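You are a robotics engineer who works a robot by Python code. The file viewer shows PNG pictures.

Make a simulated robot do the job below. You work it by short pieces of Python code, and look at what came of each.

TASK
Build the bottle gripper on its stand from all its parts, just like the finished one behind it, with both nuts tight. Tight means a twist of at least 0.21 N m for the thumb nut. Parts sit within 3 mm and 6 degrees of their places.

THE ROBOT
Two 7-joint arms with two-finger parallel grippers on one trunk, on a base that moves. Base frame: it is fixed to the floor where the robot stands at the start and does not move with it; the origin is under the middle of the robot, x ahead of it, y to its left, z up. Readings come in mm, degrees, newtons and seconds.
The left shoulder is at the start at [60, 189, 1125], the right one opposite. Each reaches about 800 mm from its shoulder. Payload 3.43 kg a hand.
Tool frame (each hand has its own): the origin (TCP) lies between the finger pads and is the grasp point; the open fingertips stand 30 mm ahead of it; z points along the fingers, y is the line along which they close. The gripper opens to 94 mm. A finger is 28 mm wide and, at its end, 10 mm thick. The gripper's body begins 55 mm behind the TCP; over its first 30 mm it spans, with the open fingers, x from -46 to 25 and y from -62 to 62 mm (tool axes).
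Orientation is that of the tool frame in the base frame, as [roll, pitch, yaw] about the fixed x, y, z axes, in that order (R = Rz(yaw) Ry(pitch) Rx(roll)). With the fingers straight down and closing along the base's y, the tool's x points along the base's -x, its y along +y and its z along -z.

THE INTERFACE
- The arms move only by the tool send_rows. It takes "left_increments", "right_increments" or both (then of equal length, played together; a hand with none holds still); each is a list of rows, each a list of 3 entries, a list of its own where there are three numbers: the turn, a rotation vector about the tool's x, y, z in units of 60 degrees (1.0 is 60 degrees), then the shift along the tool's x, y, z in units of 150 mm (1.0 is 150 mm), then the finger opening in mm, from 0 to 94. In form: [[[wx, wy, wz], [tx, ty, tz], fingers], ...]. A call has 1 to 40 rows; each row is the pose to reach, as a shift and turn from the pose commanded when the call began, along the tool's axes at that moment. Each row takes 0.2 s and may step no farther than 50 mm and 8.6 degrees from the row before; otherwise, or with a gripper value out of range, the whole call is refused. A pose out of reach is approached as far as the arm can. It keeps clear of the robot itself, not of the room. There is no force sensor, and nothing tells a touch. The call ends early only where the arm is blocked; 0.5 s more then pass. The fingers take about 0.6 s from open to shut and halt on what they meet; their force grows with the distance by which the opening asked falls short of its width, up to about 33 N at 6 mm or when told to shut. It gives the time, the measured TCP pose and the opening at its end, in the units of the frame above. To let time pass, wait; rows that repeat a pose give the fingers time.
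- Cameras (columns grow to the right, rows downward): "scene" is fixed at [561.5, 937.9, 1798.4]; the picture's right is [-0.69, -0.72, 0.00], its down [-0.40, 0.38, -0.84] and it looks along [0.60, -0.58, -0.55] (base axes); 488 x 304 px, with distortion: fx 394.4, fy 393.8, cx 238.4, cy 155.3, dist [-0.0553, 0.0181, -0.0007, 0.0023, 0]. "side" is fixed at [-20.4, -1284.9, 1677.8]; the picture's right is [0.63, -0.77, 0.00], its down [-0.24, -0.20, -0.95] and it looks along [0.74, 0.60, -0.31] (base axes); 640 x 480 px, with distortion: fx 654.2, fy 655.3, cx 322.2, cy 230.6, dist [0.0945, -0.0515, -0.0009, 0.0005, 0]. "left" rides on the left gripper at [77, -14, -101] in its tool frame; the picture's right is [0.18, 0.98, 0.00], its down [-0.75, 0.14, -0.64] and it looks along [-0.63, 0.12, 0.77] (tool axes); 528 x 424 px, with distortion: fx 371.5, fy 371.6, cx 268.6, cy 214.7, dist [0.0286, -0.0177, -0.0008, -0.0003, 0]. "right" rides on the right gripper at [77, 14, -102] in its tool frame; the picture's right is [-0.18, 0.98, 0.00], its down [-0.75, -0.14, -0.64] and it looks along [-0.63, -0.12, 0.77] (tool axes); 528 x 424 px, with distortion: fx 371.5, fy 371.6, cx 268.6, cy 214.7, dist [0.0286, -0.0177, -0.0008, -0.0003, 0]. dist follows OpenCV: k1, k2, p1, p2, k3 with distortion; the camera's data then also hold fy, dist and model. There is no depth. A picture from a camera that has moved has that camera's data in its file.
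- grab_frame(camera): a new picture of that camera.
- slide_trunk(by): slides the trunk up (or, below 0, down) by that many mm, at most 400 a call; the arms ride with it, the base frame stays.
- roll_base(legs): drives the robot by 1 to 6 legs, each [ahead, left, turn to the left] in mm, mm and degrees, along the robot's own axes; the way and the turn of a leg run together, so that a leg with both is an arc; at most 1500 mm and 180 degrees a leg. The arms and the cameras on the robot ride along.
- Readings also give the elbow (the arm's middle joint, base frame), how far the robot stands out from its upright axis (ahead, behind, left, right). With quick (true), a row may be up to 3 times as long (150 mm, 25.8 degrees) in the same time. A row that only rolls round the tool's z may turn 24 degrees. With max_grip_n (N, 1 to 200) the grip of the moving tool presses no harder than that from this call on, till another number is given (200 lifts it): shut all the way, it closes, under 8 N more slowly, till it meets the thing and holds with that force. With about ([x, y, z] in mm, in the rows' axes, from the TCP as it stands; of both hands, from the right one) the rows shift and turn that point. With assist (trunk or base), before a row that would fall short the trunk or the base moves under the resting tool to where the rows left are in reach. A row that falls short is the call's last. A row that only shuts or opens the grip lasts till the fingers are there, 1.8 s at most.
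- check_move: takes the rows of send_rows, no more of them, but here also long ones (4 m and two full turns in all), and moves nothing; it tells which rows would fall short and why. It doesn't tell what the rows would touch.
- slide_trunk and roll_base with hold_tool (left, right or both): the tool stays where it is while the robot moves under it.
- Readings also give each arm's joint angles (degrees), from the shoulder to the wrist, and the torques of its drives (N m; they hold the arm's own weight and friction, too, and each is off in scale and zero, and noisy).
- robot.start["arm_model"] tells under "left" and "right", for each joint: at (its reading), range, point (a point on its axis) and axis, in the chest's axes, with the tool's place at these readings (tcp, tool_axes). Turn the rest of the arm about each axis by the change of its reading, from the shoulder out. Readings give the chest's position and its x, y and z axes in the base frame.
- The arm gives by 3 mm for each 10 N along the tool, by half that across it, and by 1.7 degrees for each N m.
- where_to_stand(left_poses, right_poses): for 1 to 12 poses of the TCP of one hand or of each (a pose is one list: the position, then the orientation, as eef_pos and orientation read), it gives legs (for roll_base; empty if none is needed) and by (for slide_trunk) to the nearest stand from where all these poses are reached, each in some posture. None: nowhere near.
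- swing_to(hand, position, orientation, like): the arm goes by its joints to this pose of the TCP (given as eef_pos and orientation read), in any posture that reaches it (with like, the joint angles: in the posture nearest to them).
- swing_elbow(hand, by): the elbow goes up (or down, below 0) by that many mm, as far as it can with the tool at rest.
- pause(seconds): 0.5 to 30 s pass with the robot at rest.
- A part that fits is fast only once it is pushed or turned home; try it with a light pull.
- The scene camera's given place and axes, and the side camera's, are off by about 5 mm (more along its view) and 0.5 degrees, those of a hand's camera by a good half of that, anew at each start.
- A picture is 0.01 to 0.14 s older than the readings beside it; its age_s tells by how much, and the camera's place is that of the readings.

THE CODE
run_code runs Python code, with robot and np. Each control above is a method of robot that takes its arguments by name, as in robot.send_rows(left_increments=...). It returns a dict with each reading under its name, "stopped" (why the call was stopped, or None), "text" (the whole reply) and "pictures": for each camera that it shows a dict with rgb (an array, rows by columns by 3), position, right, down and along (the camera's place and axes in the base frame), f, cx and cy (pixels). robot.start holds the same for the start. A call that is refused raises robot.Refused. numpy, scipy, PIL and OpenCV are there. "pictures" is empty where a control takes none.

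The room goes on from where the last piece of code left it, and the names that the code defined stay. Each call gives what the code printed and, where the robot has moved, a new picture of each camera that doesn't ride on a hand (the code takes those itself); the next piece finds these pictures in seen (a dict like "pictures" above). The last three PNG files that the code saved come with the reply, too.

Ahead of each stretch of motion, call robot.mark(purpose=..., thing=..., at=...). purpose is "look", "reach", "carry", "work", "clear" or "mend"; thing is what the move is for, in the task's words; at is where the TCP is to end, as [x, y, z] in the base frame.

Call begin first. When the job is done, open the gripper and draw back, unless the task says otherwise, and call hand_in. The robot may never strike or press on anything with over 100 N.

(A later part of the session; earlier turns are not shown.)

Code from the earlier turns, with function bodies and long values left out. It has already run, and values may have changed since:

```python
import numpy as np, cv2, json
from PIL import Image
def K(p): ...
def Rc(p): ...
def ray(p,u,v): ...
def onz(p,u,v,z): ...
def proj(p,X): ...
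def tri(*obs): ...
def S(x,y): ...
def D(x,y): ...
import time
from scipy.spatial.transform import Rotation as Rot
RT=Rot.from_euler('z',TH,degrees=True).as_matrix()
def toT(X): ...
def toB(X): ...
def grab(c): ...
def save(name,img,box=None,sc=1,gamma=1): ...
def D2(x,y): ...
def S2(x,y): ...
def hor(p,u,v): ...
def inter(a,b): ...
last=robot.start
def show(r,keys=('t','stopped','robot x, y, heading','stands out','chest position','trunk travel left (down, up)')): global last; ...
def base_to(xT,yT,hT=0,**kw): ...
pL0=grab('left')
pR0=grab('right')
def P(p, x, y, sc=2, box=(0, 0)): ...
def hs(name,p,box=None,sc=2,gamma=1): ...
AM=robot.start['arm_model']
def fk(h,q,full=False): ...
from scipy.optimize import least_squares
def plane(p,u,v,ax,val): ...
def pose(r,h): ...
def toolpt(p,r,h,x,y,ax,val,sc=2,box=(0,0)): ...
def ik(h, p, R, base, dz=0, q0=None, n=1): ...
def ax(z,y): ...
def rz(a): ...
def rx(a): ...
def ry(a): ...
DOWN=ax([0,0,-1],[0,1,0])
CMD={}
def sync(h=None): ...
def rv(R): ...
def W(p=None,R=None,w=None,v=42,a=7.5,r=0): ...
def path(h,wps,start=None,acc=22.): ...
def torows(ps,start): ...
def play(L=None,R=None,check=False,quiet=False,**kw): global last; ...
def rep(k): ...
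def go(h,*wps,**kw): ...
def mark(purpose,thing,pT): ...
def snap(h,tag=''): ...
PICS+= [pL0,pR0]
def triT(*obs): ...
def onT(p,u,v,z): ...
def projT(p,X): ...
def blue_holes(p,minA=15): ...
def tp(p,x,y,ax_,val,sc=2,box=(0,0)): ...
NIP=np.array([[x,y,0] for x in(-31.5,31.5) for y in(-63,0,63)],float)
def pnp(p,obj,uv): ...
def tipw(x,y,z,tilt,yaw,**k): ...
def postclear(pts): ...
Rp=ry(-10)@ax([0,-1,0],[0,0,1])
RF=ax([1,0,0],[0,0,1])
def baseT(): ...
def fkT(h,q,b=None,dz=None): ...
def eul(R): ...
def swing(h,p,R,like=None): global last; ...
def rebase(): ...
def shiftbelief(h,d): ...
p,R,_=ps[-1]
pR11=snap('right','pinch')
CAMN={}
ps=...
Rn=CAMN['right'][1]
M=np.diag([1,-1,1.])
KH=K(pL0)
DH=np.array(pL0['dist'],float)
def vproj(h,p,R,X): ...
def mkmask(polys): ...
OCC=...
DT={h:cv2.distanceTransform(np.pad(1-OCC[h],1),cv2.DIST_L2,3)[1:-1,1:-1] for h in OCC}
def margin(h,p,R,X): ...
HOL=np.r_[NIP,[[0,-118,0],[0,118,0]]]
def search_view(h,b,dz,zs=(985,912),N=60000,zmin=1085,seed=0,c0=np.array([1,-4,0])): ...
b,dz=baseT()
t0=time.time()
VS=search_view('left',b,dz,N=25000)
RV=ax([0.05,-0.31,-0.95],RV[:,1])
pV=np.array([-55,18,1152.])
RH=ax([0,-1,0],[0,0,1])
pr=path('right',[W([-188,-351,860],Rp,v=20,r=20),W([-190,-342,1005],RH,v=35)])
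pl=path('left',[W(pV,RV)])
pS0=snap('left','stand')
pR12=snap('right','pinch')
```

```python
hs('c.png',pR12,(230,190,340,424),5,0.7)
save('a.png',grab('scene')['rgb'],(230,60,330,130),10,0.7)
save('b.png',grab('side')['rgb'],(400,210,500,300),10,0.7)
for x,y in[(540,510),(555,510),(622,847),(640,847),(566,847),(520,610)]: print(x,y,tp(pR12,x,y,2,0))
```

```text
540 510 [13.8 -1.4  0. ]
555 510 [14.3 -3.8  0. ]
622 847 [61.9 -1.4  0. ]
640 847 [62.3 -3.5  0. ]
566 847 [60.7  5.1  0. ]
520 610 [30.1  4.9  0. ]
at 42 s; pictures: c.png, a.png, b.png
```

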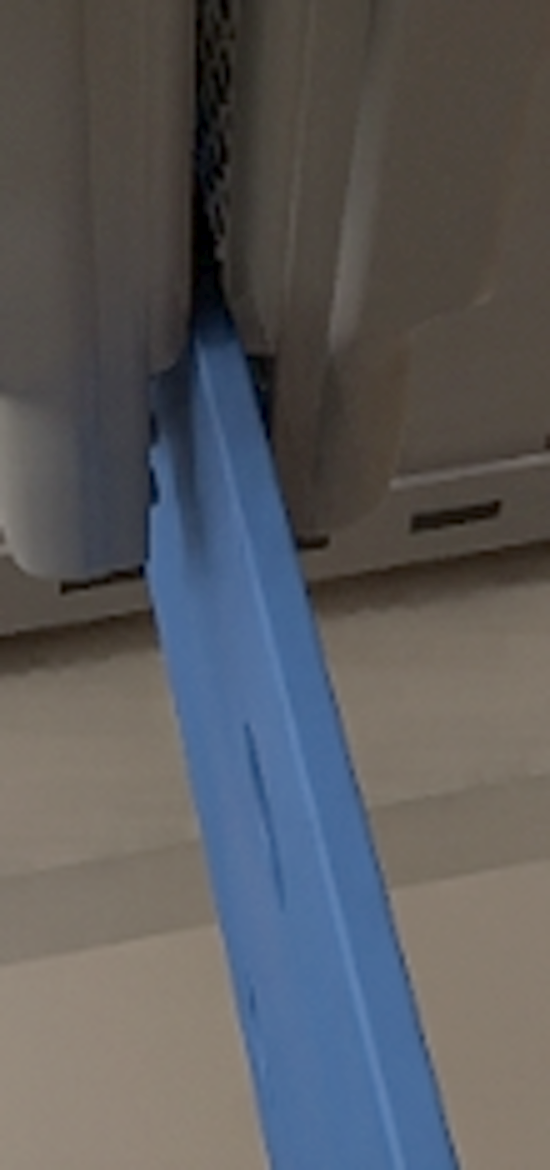

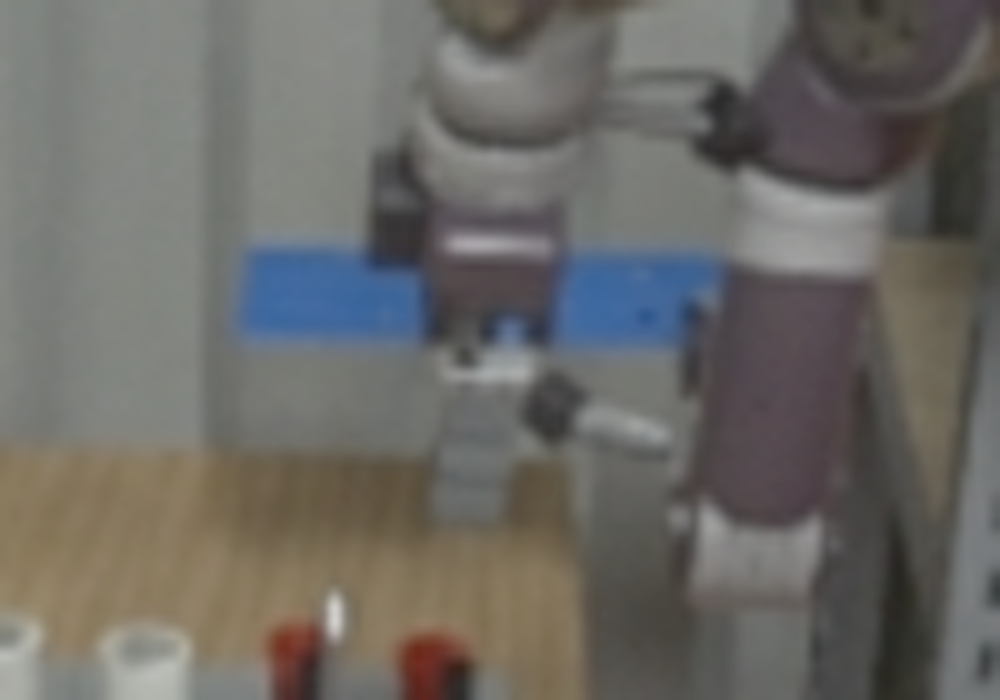

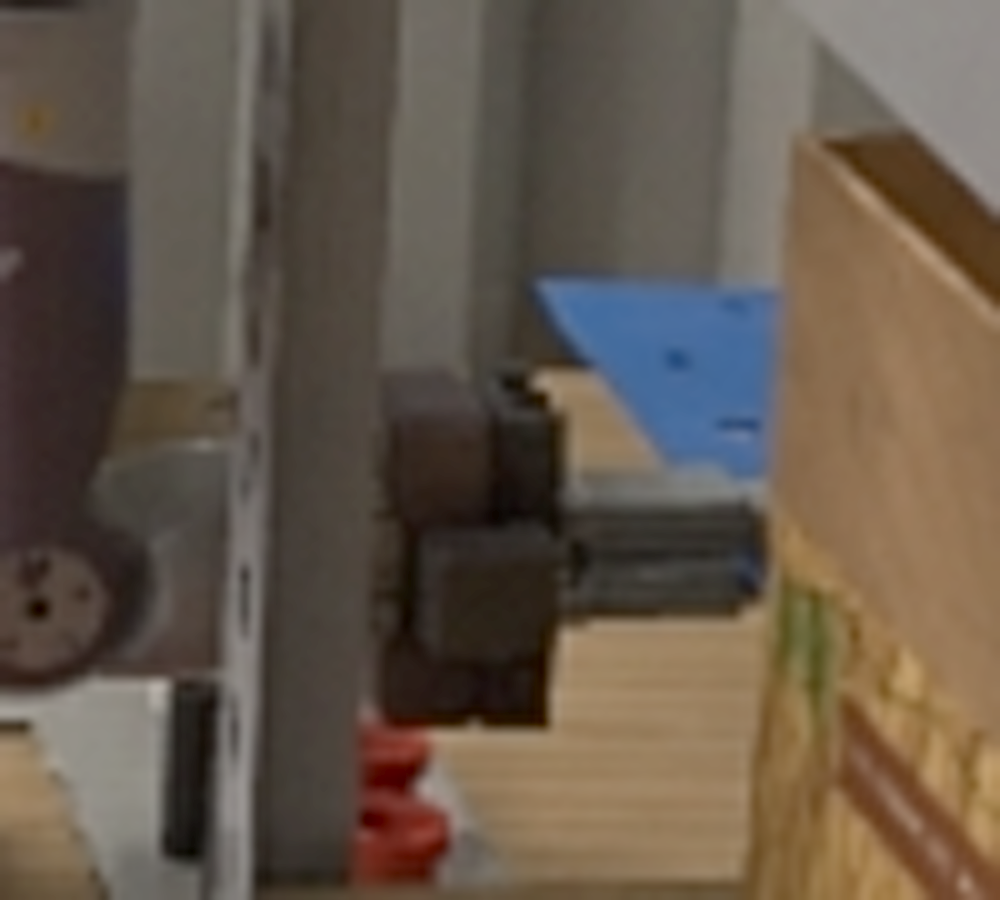

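```python
def avg(h,n=6,tag=''):
    p=snap(h,tag);ims=[p['rgb'].astype(float)]+[grab(h)['rgb'].astype(float) for i in range(n-1)]
    p['rgb']=np.mean(ims,0).round().astype(np.uint8);return p
pS0=avg('left',tag='stand')
def tiles(name,p,uvs,r=14,sc=10,cols=4,gamma=.8,draw=None):
    ts=[]
    for u,v in uvs:
        u0,v0=int(round(u))-r,int(round(v))-r
        im=np.pad(p['rgb'],((r*2,r*2),(r*2,r*2),(0,0)))[v0+2*r:v0+4*r+1,u0+2*r:u0+4*r+1]
        im=cv2.resize(im,None,fx=sc,fy=sc,interpolation=cv2.INTER_CUBIC);im=np.ascontiguousarray((255*(im/255.)**gamma).astype(np.uint8))
        f=lambda a,b:(int(round((a-u0+.5)*sc-.5)),int(round((b-v0+.5)*sc-.5)))
        if draw is None: cv2.drawMarker(im,f(u,v),(0,255,0),cv2.MARKER_CROSS,12,1)
        else:
            for a,b in draw: cv2.circle(im,f(a,b),1,(0,255,0),-1)
        ts.append(im[::-1,::-1])
    while len(ts)%cols: ts.append(np.zeros_like(ts[0]))
    Image.fromarray(np.vstack([np.hstack(ts[i:i+cols]) for i in range(0,len(ts),cols)])).save(name)
pix=[(675,984),(508,929),(331,873),(704,817),(556,766),(401,713),(917,886),(211,641),(70,910),(247,626),(850,833)]
uv0=np.array([P(pS0,x,y,2.5)[1:] for x,y in pix])
tiles('a.png',pS0,uv0,r=12,sc=14)
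```

```text
at 42 s; pictures: a.png
```

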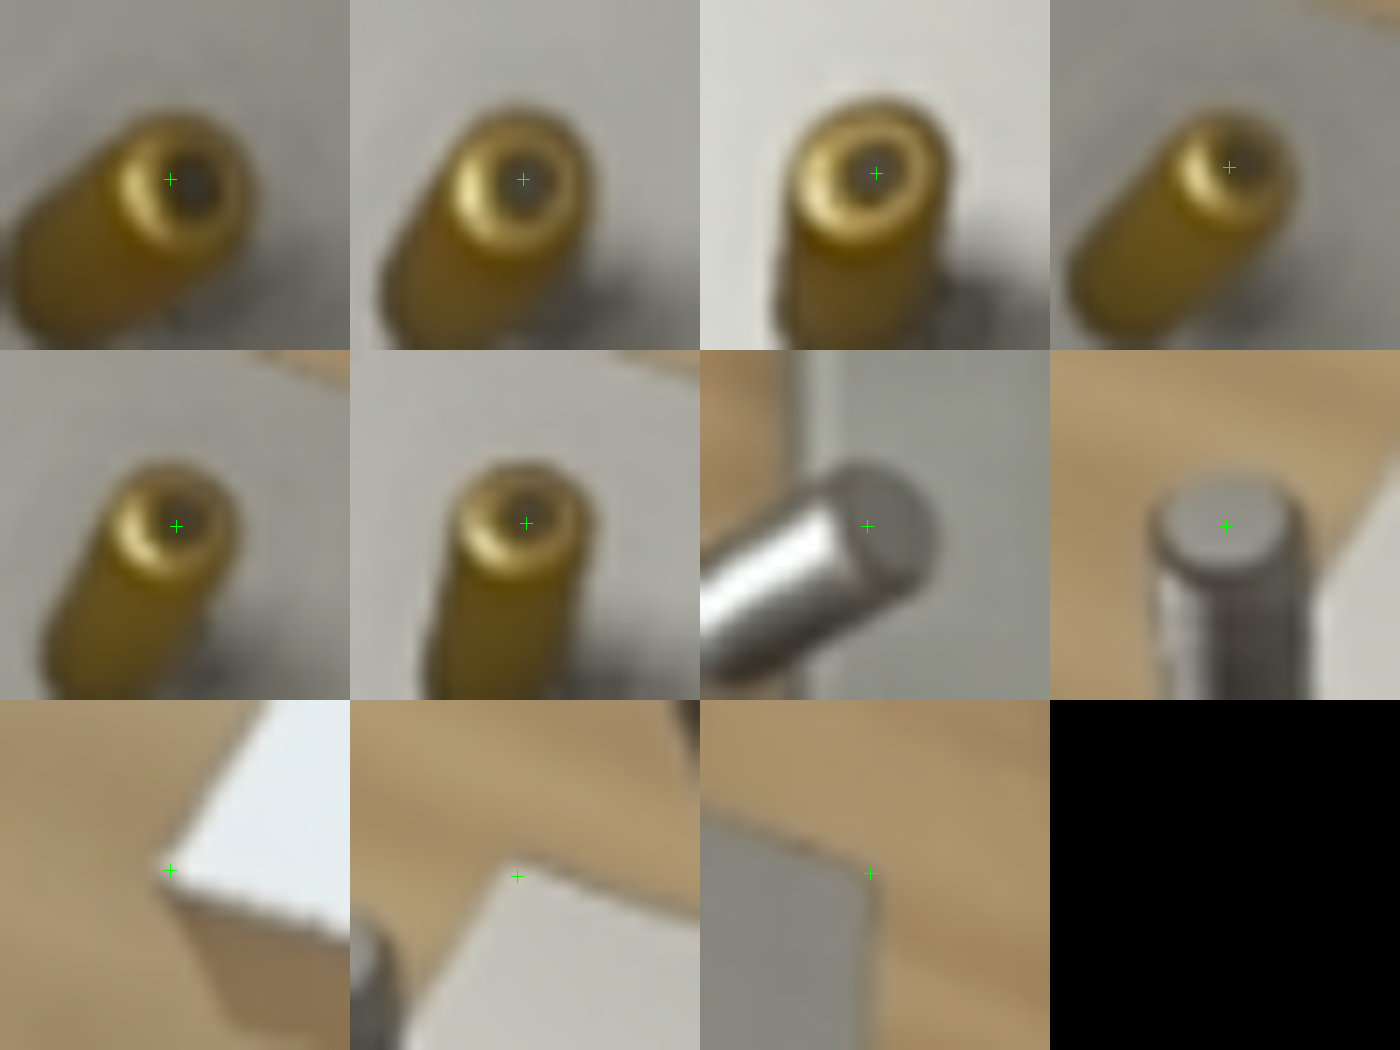

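```python
dl=np.array([(21,1),(2,0),(-2,-4),(9,-4),(3,-9),(3,-8),(18,-2),(-1,-6),(-14,8),(-7,-21),(9,-4)])/14.
uvS=uv0-dl
def smodel(hn,hr): return np.r_[NIP+[0,0,hn],[[0,-118,hr],[0,118,hr],[-60,138,0],[60,138,0],[60,-138,0]]]
def f(x): return (projT(pS0,smodel(x[6],x[7])@Rot.from_rotvec(np.radians(x[3:6])).as_matrix().T+x[:3])-uvS).ravel()
o=least_squares(f,[0,0,886,0,0,0,25,90]);print(np.round(o.x,2).tolist(),np.round(o.fun,2).tolist());xS0=o.x
print(np.sqrt(np.diag(np.linalg.inv(o.jac.T@o.jac)))*.25)
pix=[(780,701),(432,759),(709,434),(398,481),(70,531),(1080,273),(1200,834),(1005,369)]
uvR=np.array([P(pR0,x,y,5,(130,120))[1:] for x,y in pix]);idx=[0,1,3,4,5,6]
def mR(hn,hr): return np.r_[smodel(hn,hr)[idx],[[-60,-138,0],[60,-138,0]]]
def f2(x): return np.r_[f(x[:8]),(projT(pR0,mR(x[6],x[7])@Rot.from_rotvec(np.radians(x[11:14])).as_matrix().T+x[8:11])-uvR).ravel()]
o=least_squares(f2,[*xS0,0,0,886,0,0,0]);print(np.round(o.x,2).tolist(),np.round(o.fun,2).tolist())
```

```text
[1.75, -6.81, 888.76, -0.45, -0.03, -0.27, 26.06, 93.21] [0.22, -0.17, 0.15, -0.02, -0.04, 0.12, -0.16, 0.05, 0.03, -0.01, 0.02, 0.12, -0.02, 0.21, -0.11, -0.13, 0.18, -0.31, -0.38, 0.22, 0.06, -0.01]
[0.1 0.1 0.4 0.1 0.1 0.1 0.4 0.5]
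[1.75, -6.81, 888.81, -0.45, -0.03, -0.27, 25.95, 93.17, -3.17, -3.65, 887.91, -0.3, -0.3, 0.06] [0.23, -0.17, 0.16, -0.03, -0.04, 0.1, -0.15, 0.04, 0.04, -0.03, 0.02, 0.09, -0.03, 0.23, -0.12, -0.13, 0.18, -0.29, -0.38, 0.24, 0.04, 0.02, -0.07, 0.35, -0.22, 0.38, 0.23, -0.35, 0.28, -0.21, -0.33, 0.1, 0.12, 0.01, -0.36, -0.84, 0.45, 0.62]
at 42 s; pictures: none, as the robot has not moved
```

```python
shiftbelief('right',[2.5,0,1.])
def Rpin(yaw,up=0): return rz(yaw)@ry(-up)@RF
def byw(wx,wy,z,yaw,up,**k):
    R=Rpin(yaw,up);return W(np.array([wx,wy,0])+R[:,2]*205*[1,1,0]+[0,0,z],R,**k)
wps=[byw(-200,-116,1008,-62,2,r=50),byw(-235,-104,1008,-30,4,r=50),byw(-263.5,-103,1000,0,4.5)]
ps=path('right',wps);print(len(ps),play(R=ps,check=True))
b,dz=baseT();q=last['right_joint angles']
for p,R,w in ps[::2]:
    q,e,pts=ik('right',p,R,b,dz,q0=q);print(p,postclear(pts),end='; ')
play(R=ps)
pG=avg('left',tag='gasket over');hs('a.png',pG,None,2.5,0.8)
```

```text
14 every row is in reach
[-180.  -338.  1006.2] 92.0; [-138.8 -315.5 1007.2] 98.0; [-104.  -286.3 1007.8] 98.0; [ -79.5 -248.8 1008. ] 94.0; [ -64.  -206.2 1007.1] 87.0; [ -58.5 -159.4 1004.4] 77.0; [ -59.  -111.6 1000.7] 69.0; right t 45.4 at [ -59.7 -103.8  999.9] err [-0.5 -0.8 -0.1] rot err [-0.1, 0.3, -0.1] w 6.9 q [42.1, 30.1, 83.0, 75.7, -42.5, -100.7, 84.0] tq [-0.52, -10.03, -5.98, -0.53, -0.3, -1.44, 0.17] chest z 1215.0
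at 45 s; pictures: scene, side, a.png
```

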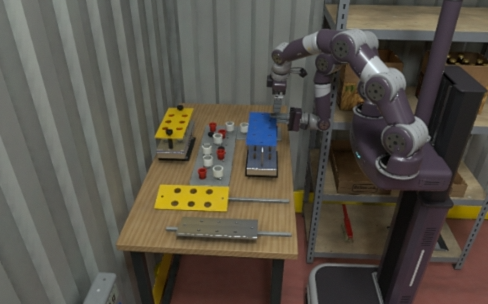

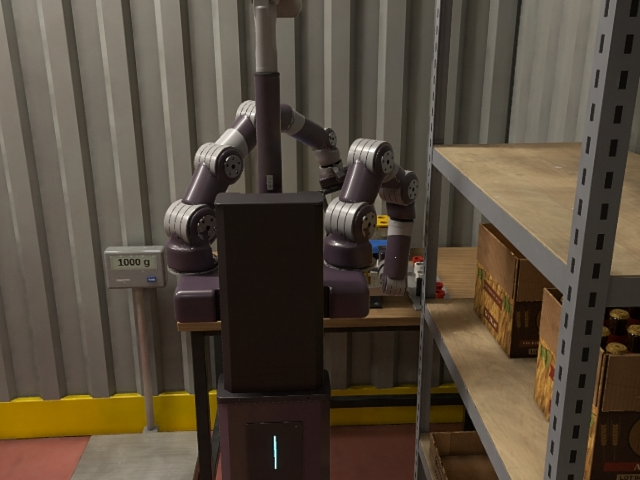

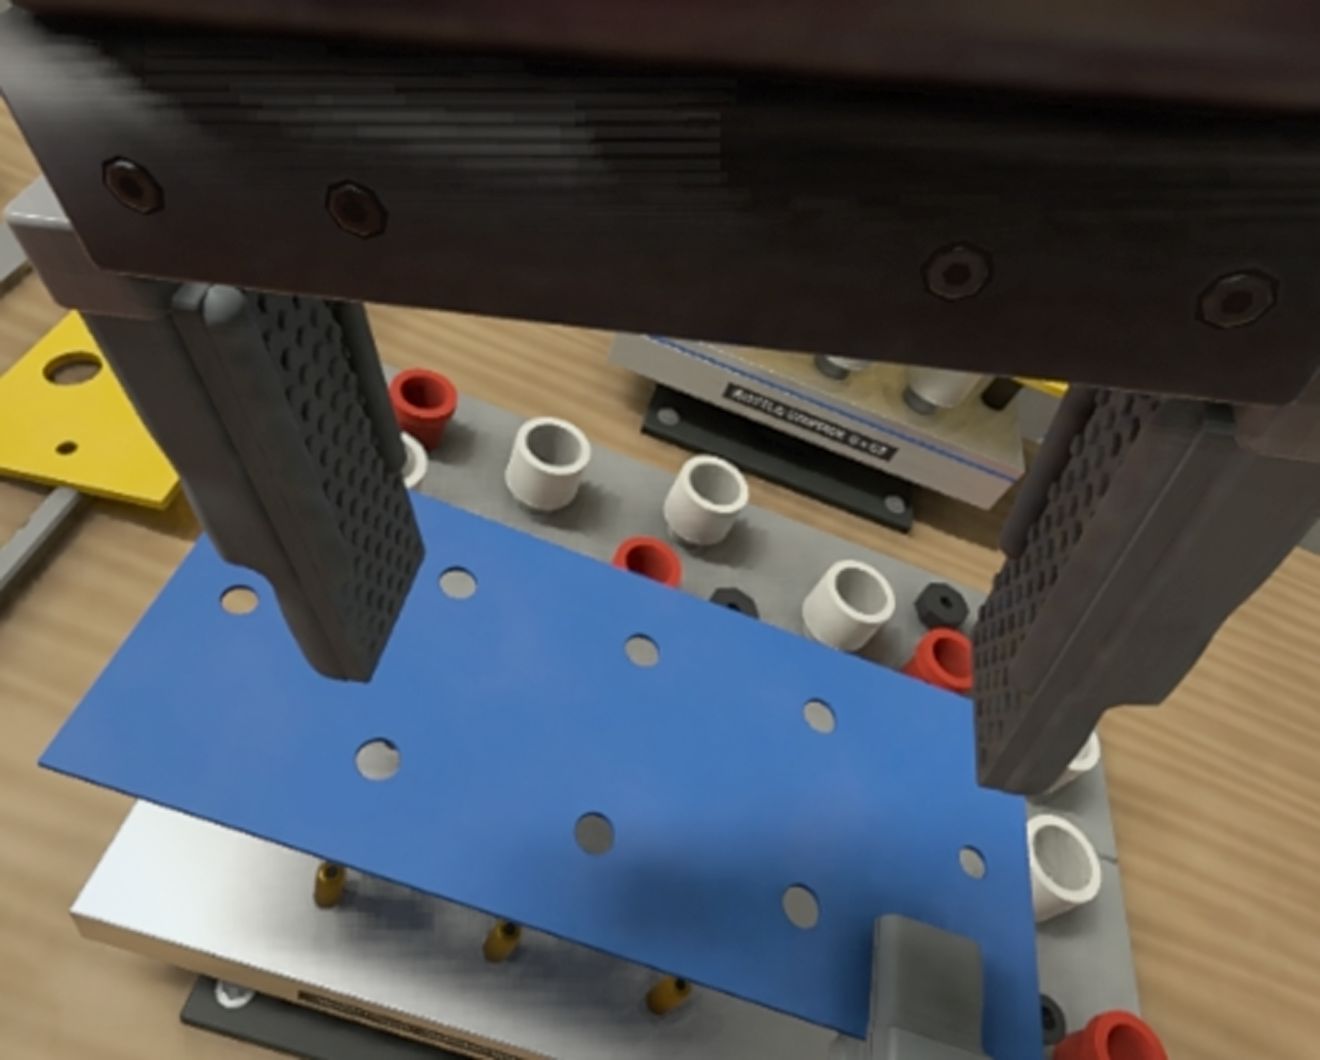

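```python
from scipy import ndimage as ndi
def gray(p): return cv2.cvtColor(p['rgb'],cv2.COLOR_RGB2GRAY).astype(np.float32)
def match(g0,g1,uv,uv1=None,r=9,s=5):
    uv1=uv if uv1 is None else uv1
    T=cv2.getRectSubPix(g0,(2*r+1,2*r+1),tuple(map(float,uv)));I=cv2.getRectSubPix(g1,(2*(r+s)+1,)*2,tuple(map(float,uv1)))
    c=cv2.matchTemplate(I,T,cv2.TM_CCOEFF_NORMED);_,_,_,l=cv2.minMaxLoc(c);x=np.array(uv1,float)+np.array(l)-s
    yy,xx=np.mgrid[-r:r+1,-r:r+1];nz=lambda a:(a-a.mean())/(a.std()+1e-6)
    a0=ndi.spline_filter(g0);a1=ndi.spline_filter(g1)
    T=nz(ndi.map_coordinates(a0,[yy+uv[1],xx+uv[0]],prefilter=False))
    o=least_squares(lambda x:(nz(ndi.map_coordinates(a1,[yy+x[1],xx+x[0]],prefilter=False))-T).ravel(),x,diff_step=1e-4)
    return o.x,1-np.mean(o.fun**2)/2
def setcam(p,pos,Rcam):
    q=dict(p);q['position']=toB(pos);Rb=RT@Rcam;q['right'],q['down'],q['along']=Rb[:,0],Rb[:,1],Rb[:,2];return q
def getcam(p):
    U,_,V=np.linalg.svd(RT.T@Rc(p).T);return toT(p['position']),U@V
def register(p0,p1,Xs,verbose=True,thr=.95,sp=1.0,sr=.15):
    g0,g1=gray(p0),gray(p1);uv0=projT(p0,Xs);m=[match(g0,g1,uv) for uv in uv0]
    ok=np.array([a[1]>thr for a in m]);uv=np.array([a[0] for a in m]);c,R=getcam(p0)
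    mk=lambda x:setcam(p1,c+x[:3],Rot.from_rotvec(np.radians(x[3:])).as_matrix()@R)
    o=least_squares(lambda x:np.r_[(projT(mk(x),Xs[ok])-uv[ok]).ravel()/.1,x[:3]/sp,x[3:]/sr],np.zeros(6),loss='soft_l1',diff_step=None,x_scale=1.)
    if verbose: print('reg',ok.astype(int),np.round(o.x,2).tolist(),'res',np.round(np.abs(o.fun[:-6]).max()*.1,2),'shift',np.round((uv-uv0)[ok].mean(0),2).tolist())
    return mk(o.x)
def ortho(p): return setcam(p,*getcam(p))
pS0=ortho(pS0)
STAT=np.array([onT(*P(pS0,x,y,2.5),z) for x,y,z in[(70,912,888),(235,993,826),(183,1020,826),(66,448,830),(72,368,830),(552,446,872),(715,486,872),(668,418,826),(895,504,826),(810,425,875),(940,604,844),(860,595,872),(1085,880,872),(1120,1035,862),(330,895,895),(165,500,842)]])
def centroid(p,uv,feat,rad):
    # centroid of the see-through region round uv; feat is high on the plate
    r=int(rad*1.7+3);u0,v0=int(round(uv[0])),int(round(uv[1]))
    if u0-r<0 or v0-r<0 or u0+r>527 or v0+r>423: r=min(u0,v0,527-u0,423-v0)
    F=cv2.resize(feat[v0-r:v0+r+1,u0-r:u0+r+1].astype(np.float32),None,fx=8,fy=8,interpolation=cv2.INTER_CUBIC)
    c=F.shape[0]//2;inner=np.median(F[c-12:c+12,c-12:c+12]);outer=np.median(np.r_[F[0],F[-1],F[:,0],F[:,-1]])
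    m=(F<(inner+outer)/2).astype(np.uint8);n,l=cv2.connectedComponents(m);m=ndi.binary_fill_holes(l==l[c,c])
    y,x=np.nonzero(m);return np.array([u0-r+(x.mean()+.5)/8-.5,v0-r+(y.mean()+.5)/8-.5]),m.sum()/64
def fitpose(p,obj,uv,X0,R0=np.eye(3)):
    o=least_squares(lambda x:(projT(p,obj@(Rot.from_rotvec(np.radians(x[3:])).as_matrix()@R0).T+x[:3])-uv).ravel(),[*X0,0,0,0])
    return o.x[:3],Rot.from_rotvec(np.radians(o.x[3:])).as_matrix()@R0,o.fun
SC=xS0[:3].copy();SR=Rot.from_rotvec(np.radians(xS0[3:6])).as_matrix()
def gasketpose(p,X0):
    im=p['rgb'].astype(float);ft=im[...,2]-im[...,0];H=np.array(blue_holes(p));g=projT(p,HOL+X0)
    uv=[];idx=[]
    for i,a in enumerate(g):
        d=np.linalg.norm(H[:,:2]-a,axis=1);j=d.argmin()
        if d[j]<22: uv.append(centroid(p,H[j,:2],ft,np.sqrt(H[j,2]/np.pi))[0]);idx.append(i)
    X,R,e=fitpose(p,HOL[idx],np.array(uv),X0);print('holes',idx,'res',np.round(np.abs(e).max(),2))
    return X,R
def relstand(X,R):
    print('centre',np.round(SR.T@(X-SC),2).tolist(),'rot',np.round(np.degrees(rv(SR.T@R)),2).tolist(),'rod holes',np.round((HOL[6:]@R.T+X-SC)@SR-HOL[6:],2).tolist())
pGr=register(pS0,pG,STAT);X,R=gasketpose(pGr,[2,-6,1000]);relstand(X,R)
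```

```text
reg [1 1 1 1 1 1 1 1 1 1 1 1 1 1 0 1] [0.02, -0.12, -0.6, 0.06, 0.04, -0.01] res 0.25 shift [-0.45, 0.44]
holes [0, 1, 2, 3, 4, 5, 6, 7] res 0.12
centre [3.73, -6.22, 112.01] rot [-0.05, -0.34, -0.48] rod holes [[2.75, -6.22, 112.11], [4.72, -6.23, 111.92]]
at 45 s; pictures: none, as the robot has not moved
```

```python
def moved(h,X,R,Xd,Rd):
    p,Rt,w=CMD[h];D=Rd@R.T;return Xd+D@(p-X),D@Rt
pn,Rn_=moved('right',X,R,SC+SR@[0,0,97.3],SR)
go('right',W(pn,Rn_,v=7))
pG=avg('left',4,tag='gasket over');pGr=register(pS0,pG,STAT);X,R=gasketpose(pGr,SC+[0,0,97]);relstand(X,R)
hs('a.png',pG,None,2,0.8)
tiles('b.png',pG,projT(pGr,HOL[6:]@R.T+X),r=16,sc=14,cols=2)
```

```text
right t 46.3 at [-60.8 -96.8 984.4] err [ 1.3  0.6 -1.1] rot err [0.15, 0.25, 0.12] w 6.9 q [41.9, 33.9, 83.3, 72.8, -42.9, -101.4, 83.3] tq [-0.6, -10.63, -5.33, -0.43, -0.15, -1.49, 0.15] chest z 1215.0
reg [1 1 1 1 1 1 1 1 1 1 1 1 1 1 0 1] [-0.16, -0.01, -0.53, 0.05, 0.02, -0.01] res 3.4 shift [-0.67, 0.32]
holes [0, 1, 2, 3, 4, 5, 6, 7] res 0.15
centre [-0.05, -0.19, 96.89] rot [0.24, 0.02, 0.05] rod holes [[0.04, -0.19, 96.39], [-0.15, -0.19, 97.39]]
at 46 s; pictures: scene, side, a.png, b.png
```

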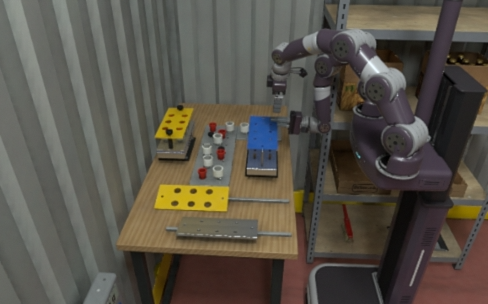

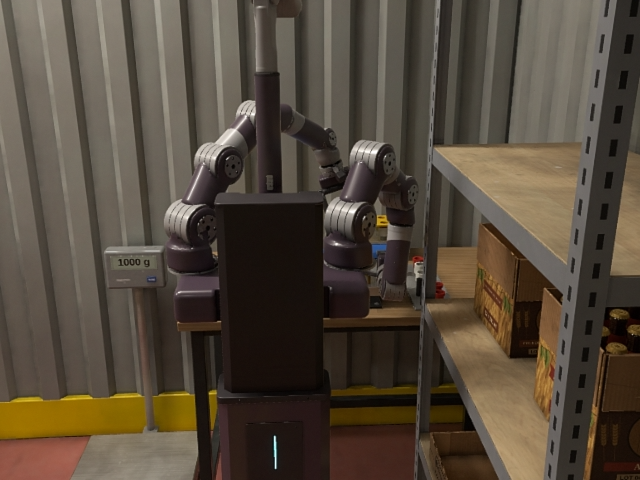

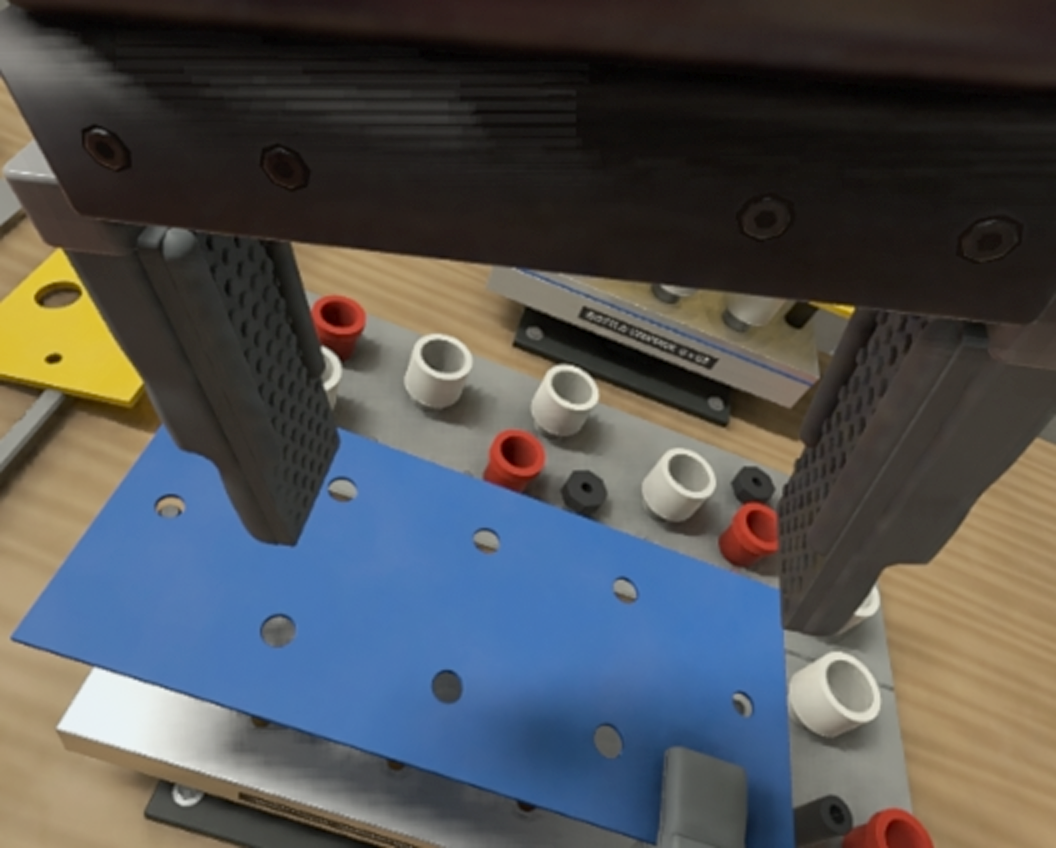

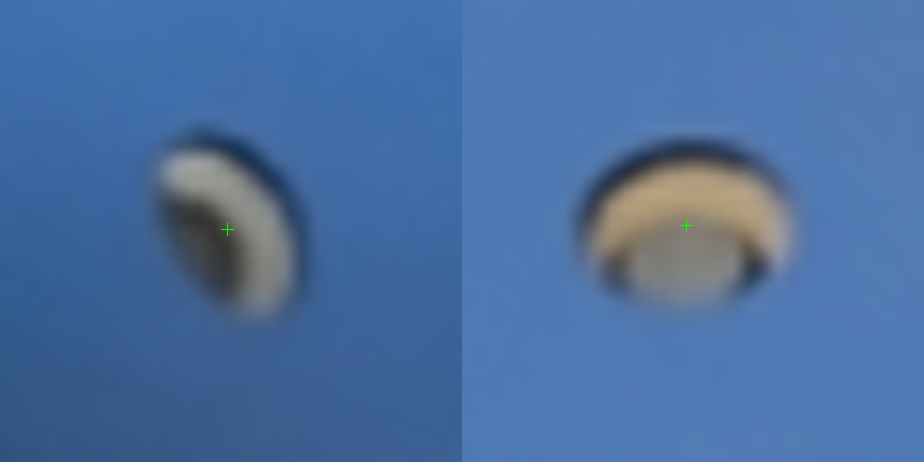

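```python
go('right',W(CMD['right'][0]+[0.1,0.15,-14],v=5))
pG=avg('left',2,tag='gasket on');hs('a.png',pG,None,2,0.8)
```

```text
right t 47.5 at [-61.7 -98.5 970.6] err [ 0.3 -1.3 -0.9] rot err [0.15, 0.25, 0.12] w 6.9 q [41.9, 37.7, 83.0, 69.8, -42.9, -101.7, 83.0] tq [-0.29, -10.83, -5.19, -0.36, -0.21, -1.48, 0.15] chest z 1215.0
at 48 s; pictures: scene, side, a.png
```

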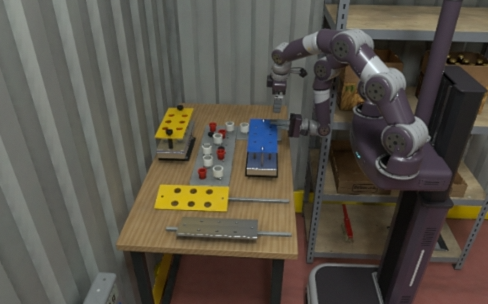

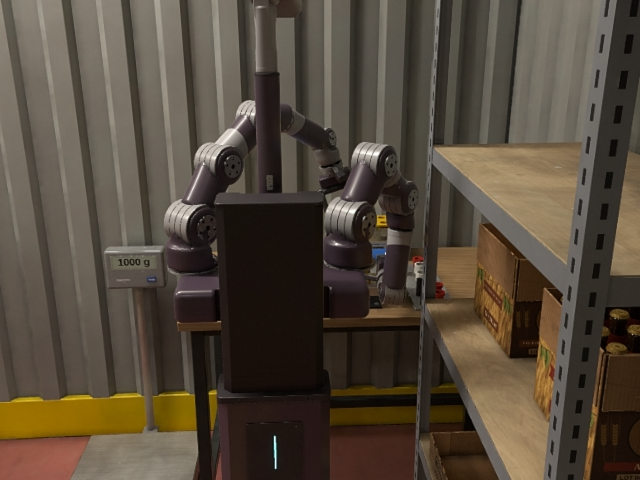

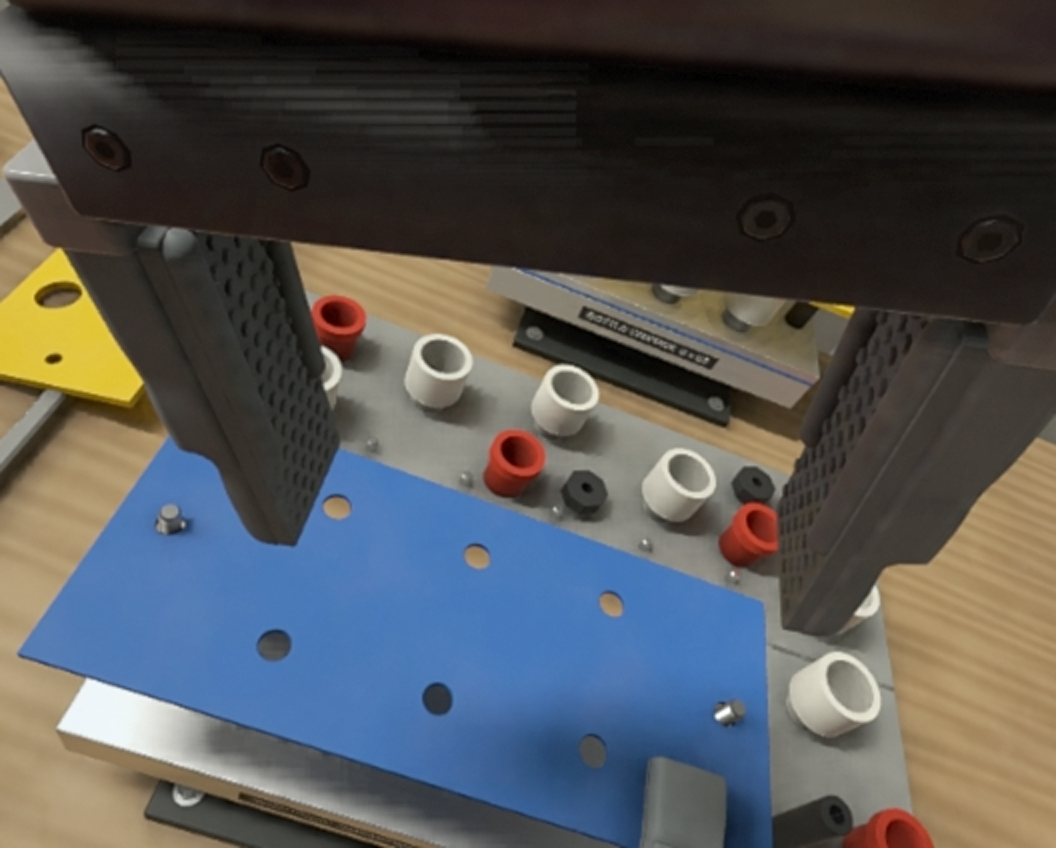

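```python
go('right',W(CMD['right'][0]+[0.2,0.1,-48],v=16,r=5),W(CMD['right'][0]+[0.3,0.15,-62],v=6))
pG=avg('left',2,tag='gasket on');hs('a.png',pG,None,2,0.8)
pR=snap('right');hs('b.png',pR,None,2,0.7)
```

```text
right t 49.1 at [-62.  -97.1 907.7] err [-0.4 -0.  -1.8] rot err [0.05, 0.15, 0.12] w 6.9 q [41.9, 55.8, 79.3, 56.0, -43.0, -102.2, 82.4] tq [-1.14, -10.44, -3.47, 0.0, -0.28, -1.13, 0.22] chest z 1215.0
at 49 s; pictures: scene, side, a.png, b.png
```

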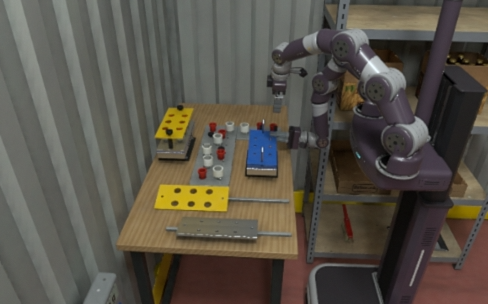

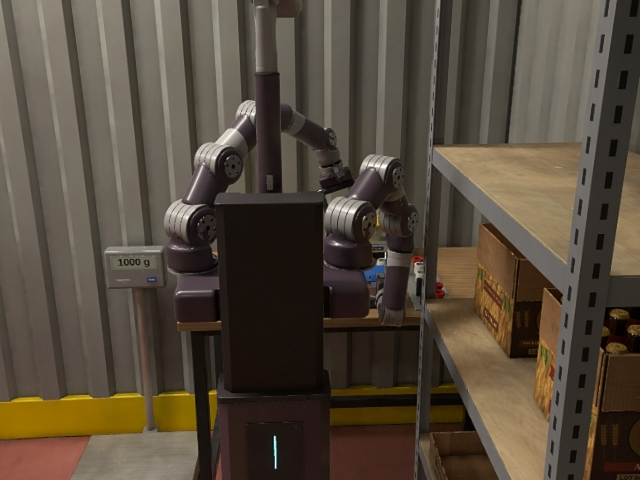

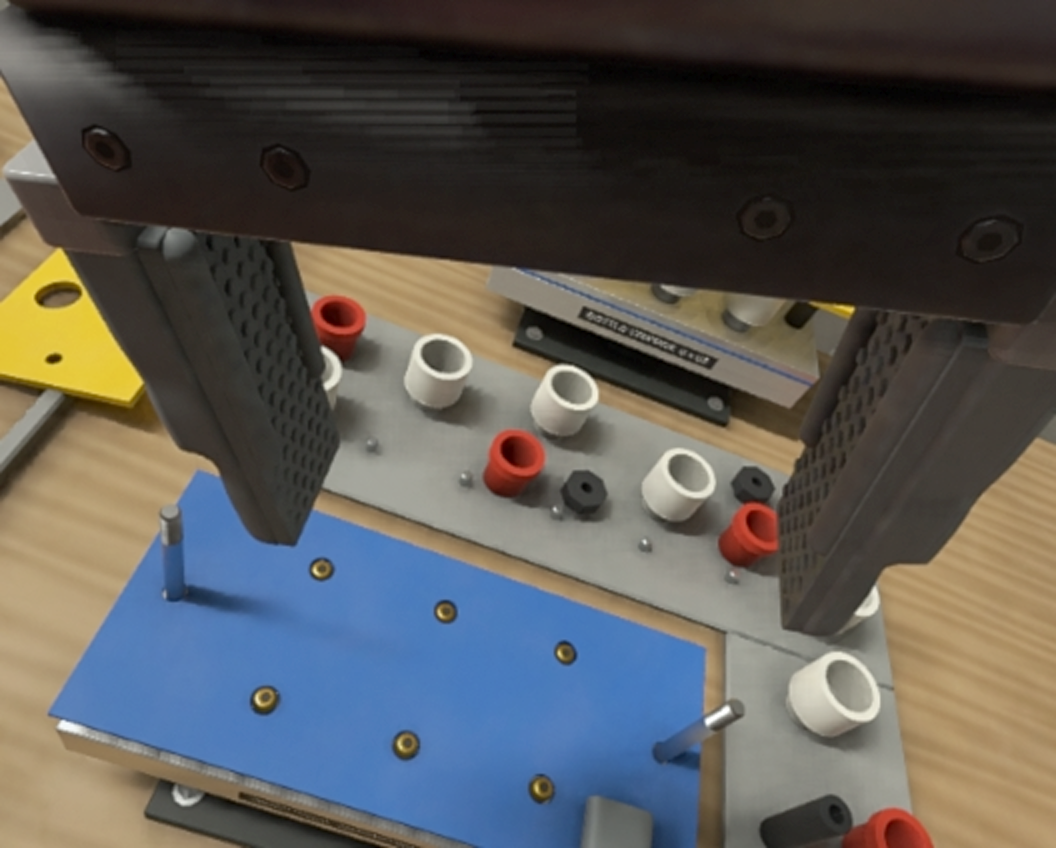

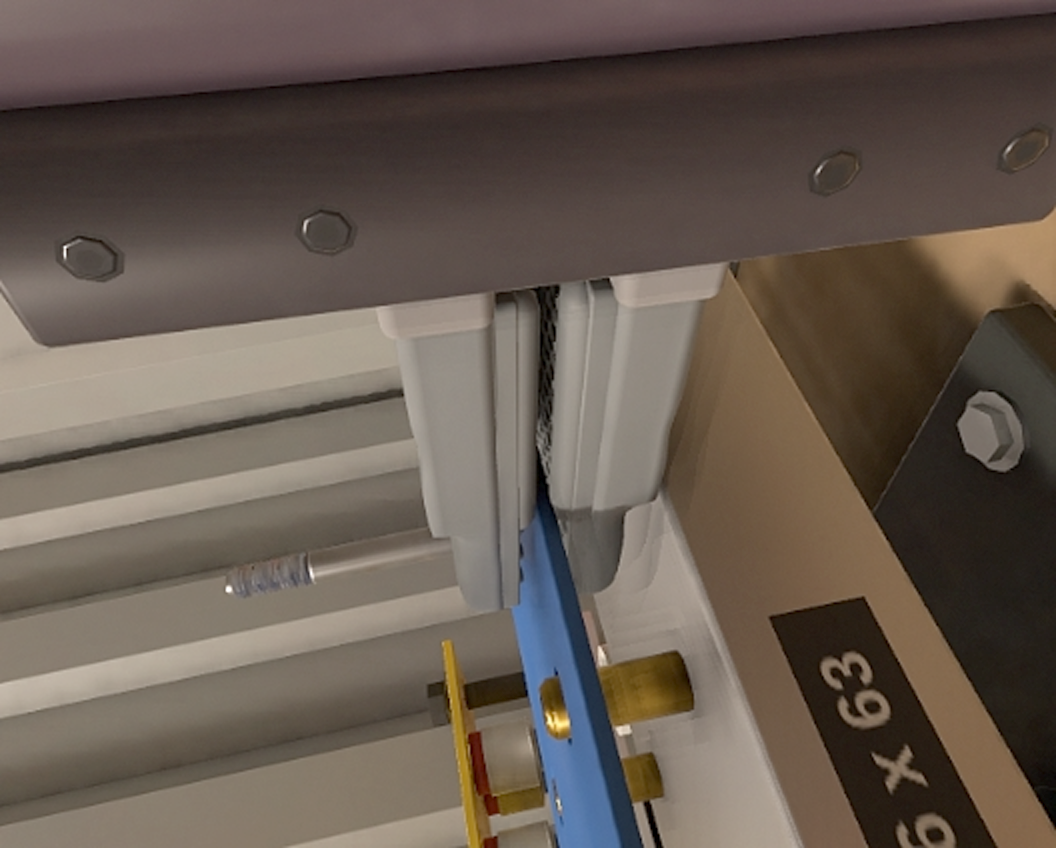

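```python
print('elbow',toT(last['right_elbow']))
hs('c.png',pR,(105,265,175,305),16,0.8)
p0,R0,_=CMD['right']
wps=[W(p0+[-14,2,1],rz(-6)@R0,13,v=10,r=8),W(p0+[-42,6,1.5],rz(-16)@R0,13,v=14)]
ps=[(p0+[0,0,.5],R0,13.)]+path('right',wps,start=(p0+[0,0,.5],R0,13.))
b,dz=baseT();q=last['right_joint angles']
for p,R,w in ps:
    q,e,pts=ik('right',p,R,b,dz,q0=q);print(pts[3][:2],postclear(pts),end='; ')
print(play(R=ps,check=True))
mark('clear','blue gasket',ps[-1][0])
play(R=ps)
pG=avg('left',2,tag='gasket down');hs('a.png',pG,None,2,0.8)
pR=snap('right');hs('b.png',pR,None,2,0.7)
```

```text
elbow [-254.8 -113.5 1170.3]
[-252.8 -110.8] 71.0; [-252.3 -107.1] 74.0; [-250.8  -99.3] 82.0; [-248.7  -89.6] 92.0; [-245.5  -77.7] 105.0; [-246.8  -69.2] 112.0; every row is in reach
right t 51.5 at [-102.5  -91.8  911. ] err [ 1.2 -0.7 -0. ] rot err [-0.17, 0.31, 0.22] w 13.0 q [32.0, 54.7, 85.8, 61.0, -17.9, -114.5, 83.3] tq [-0.53, -9.01, -2.71, 0.27, -0.11, -1.18, 0.04] chest z 1215.0
at 52 s; pictures: scene, side, c.png, a.png, b.png
```

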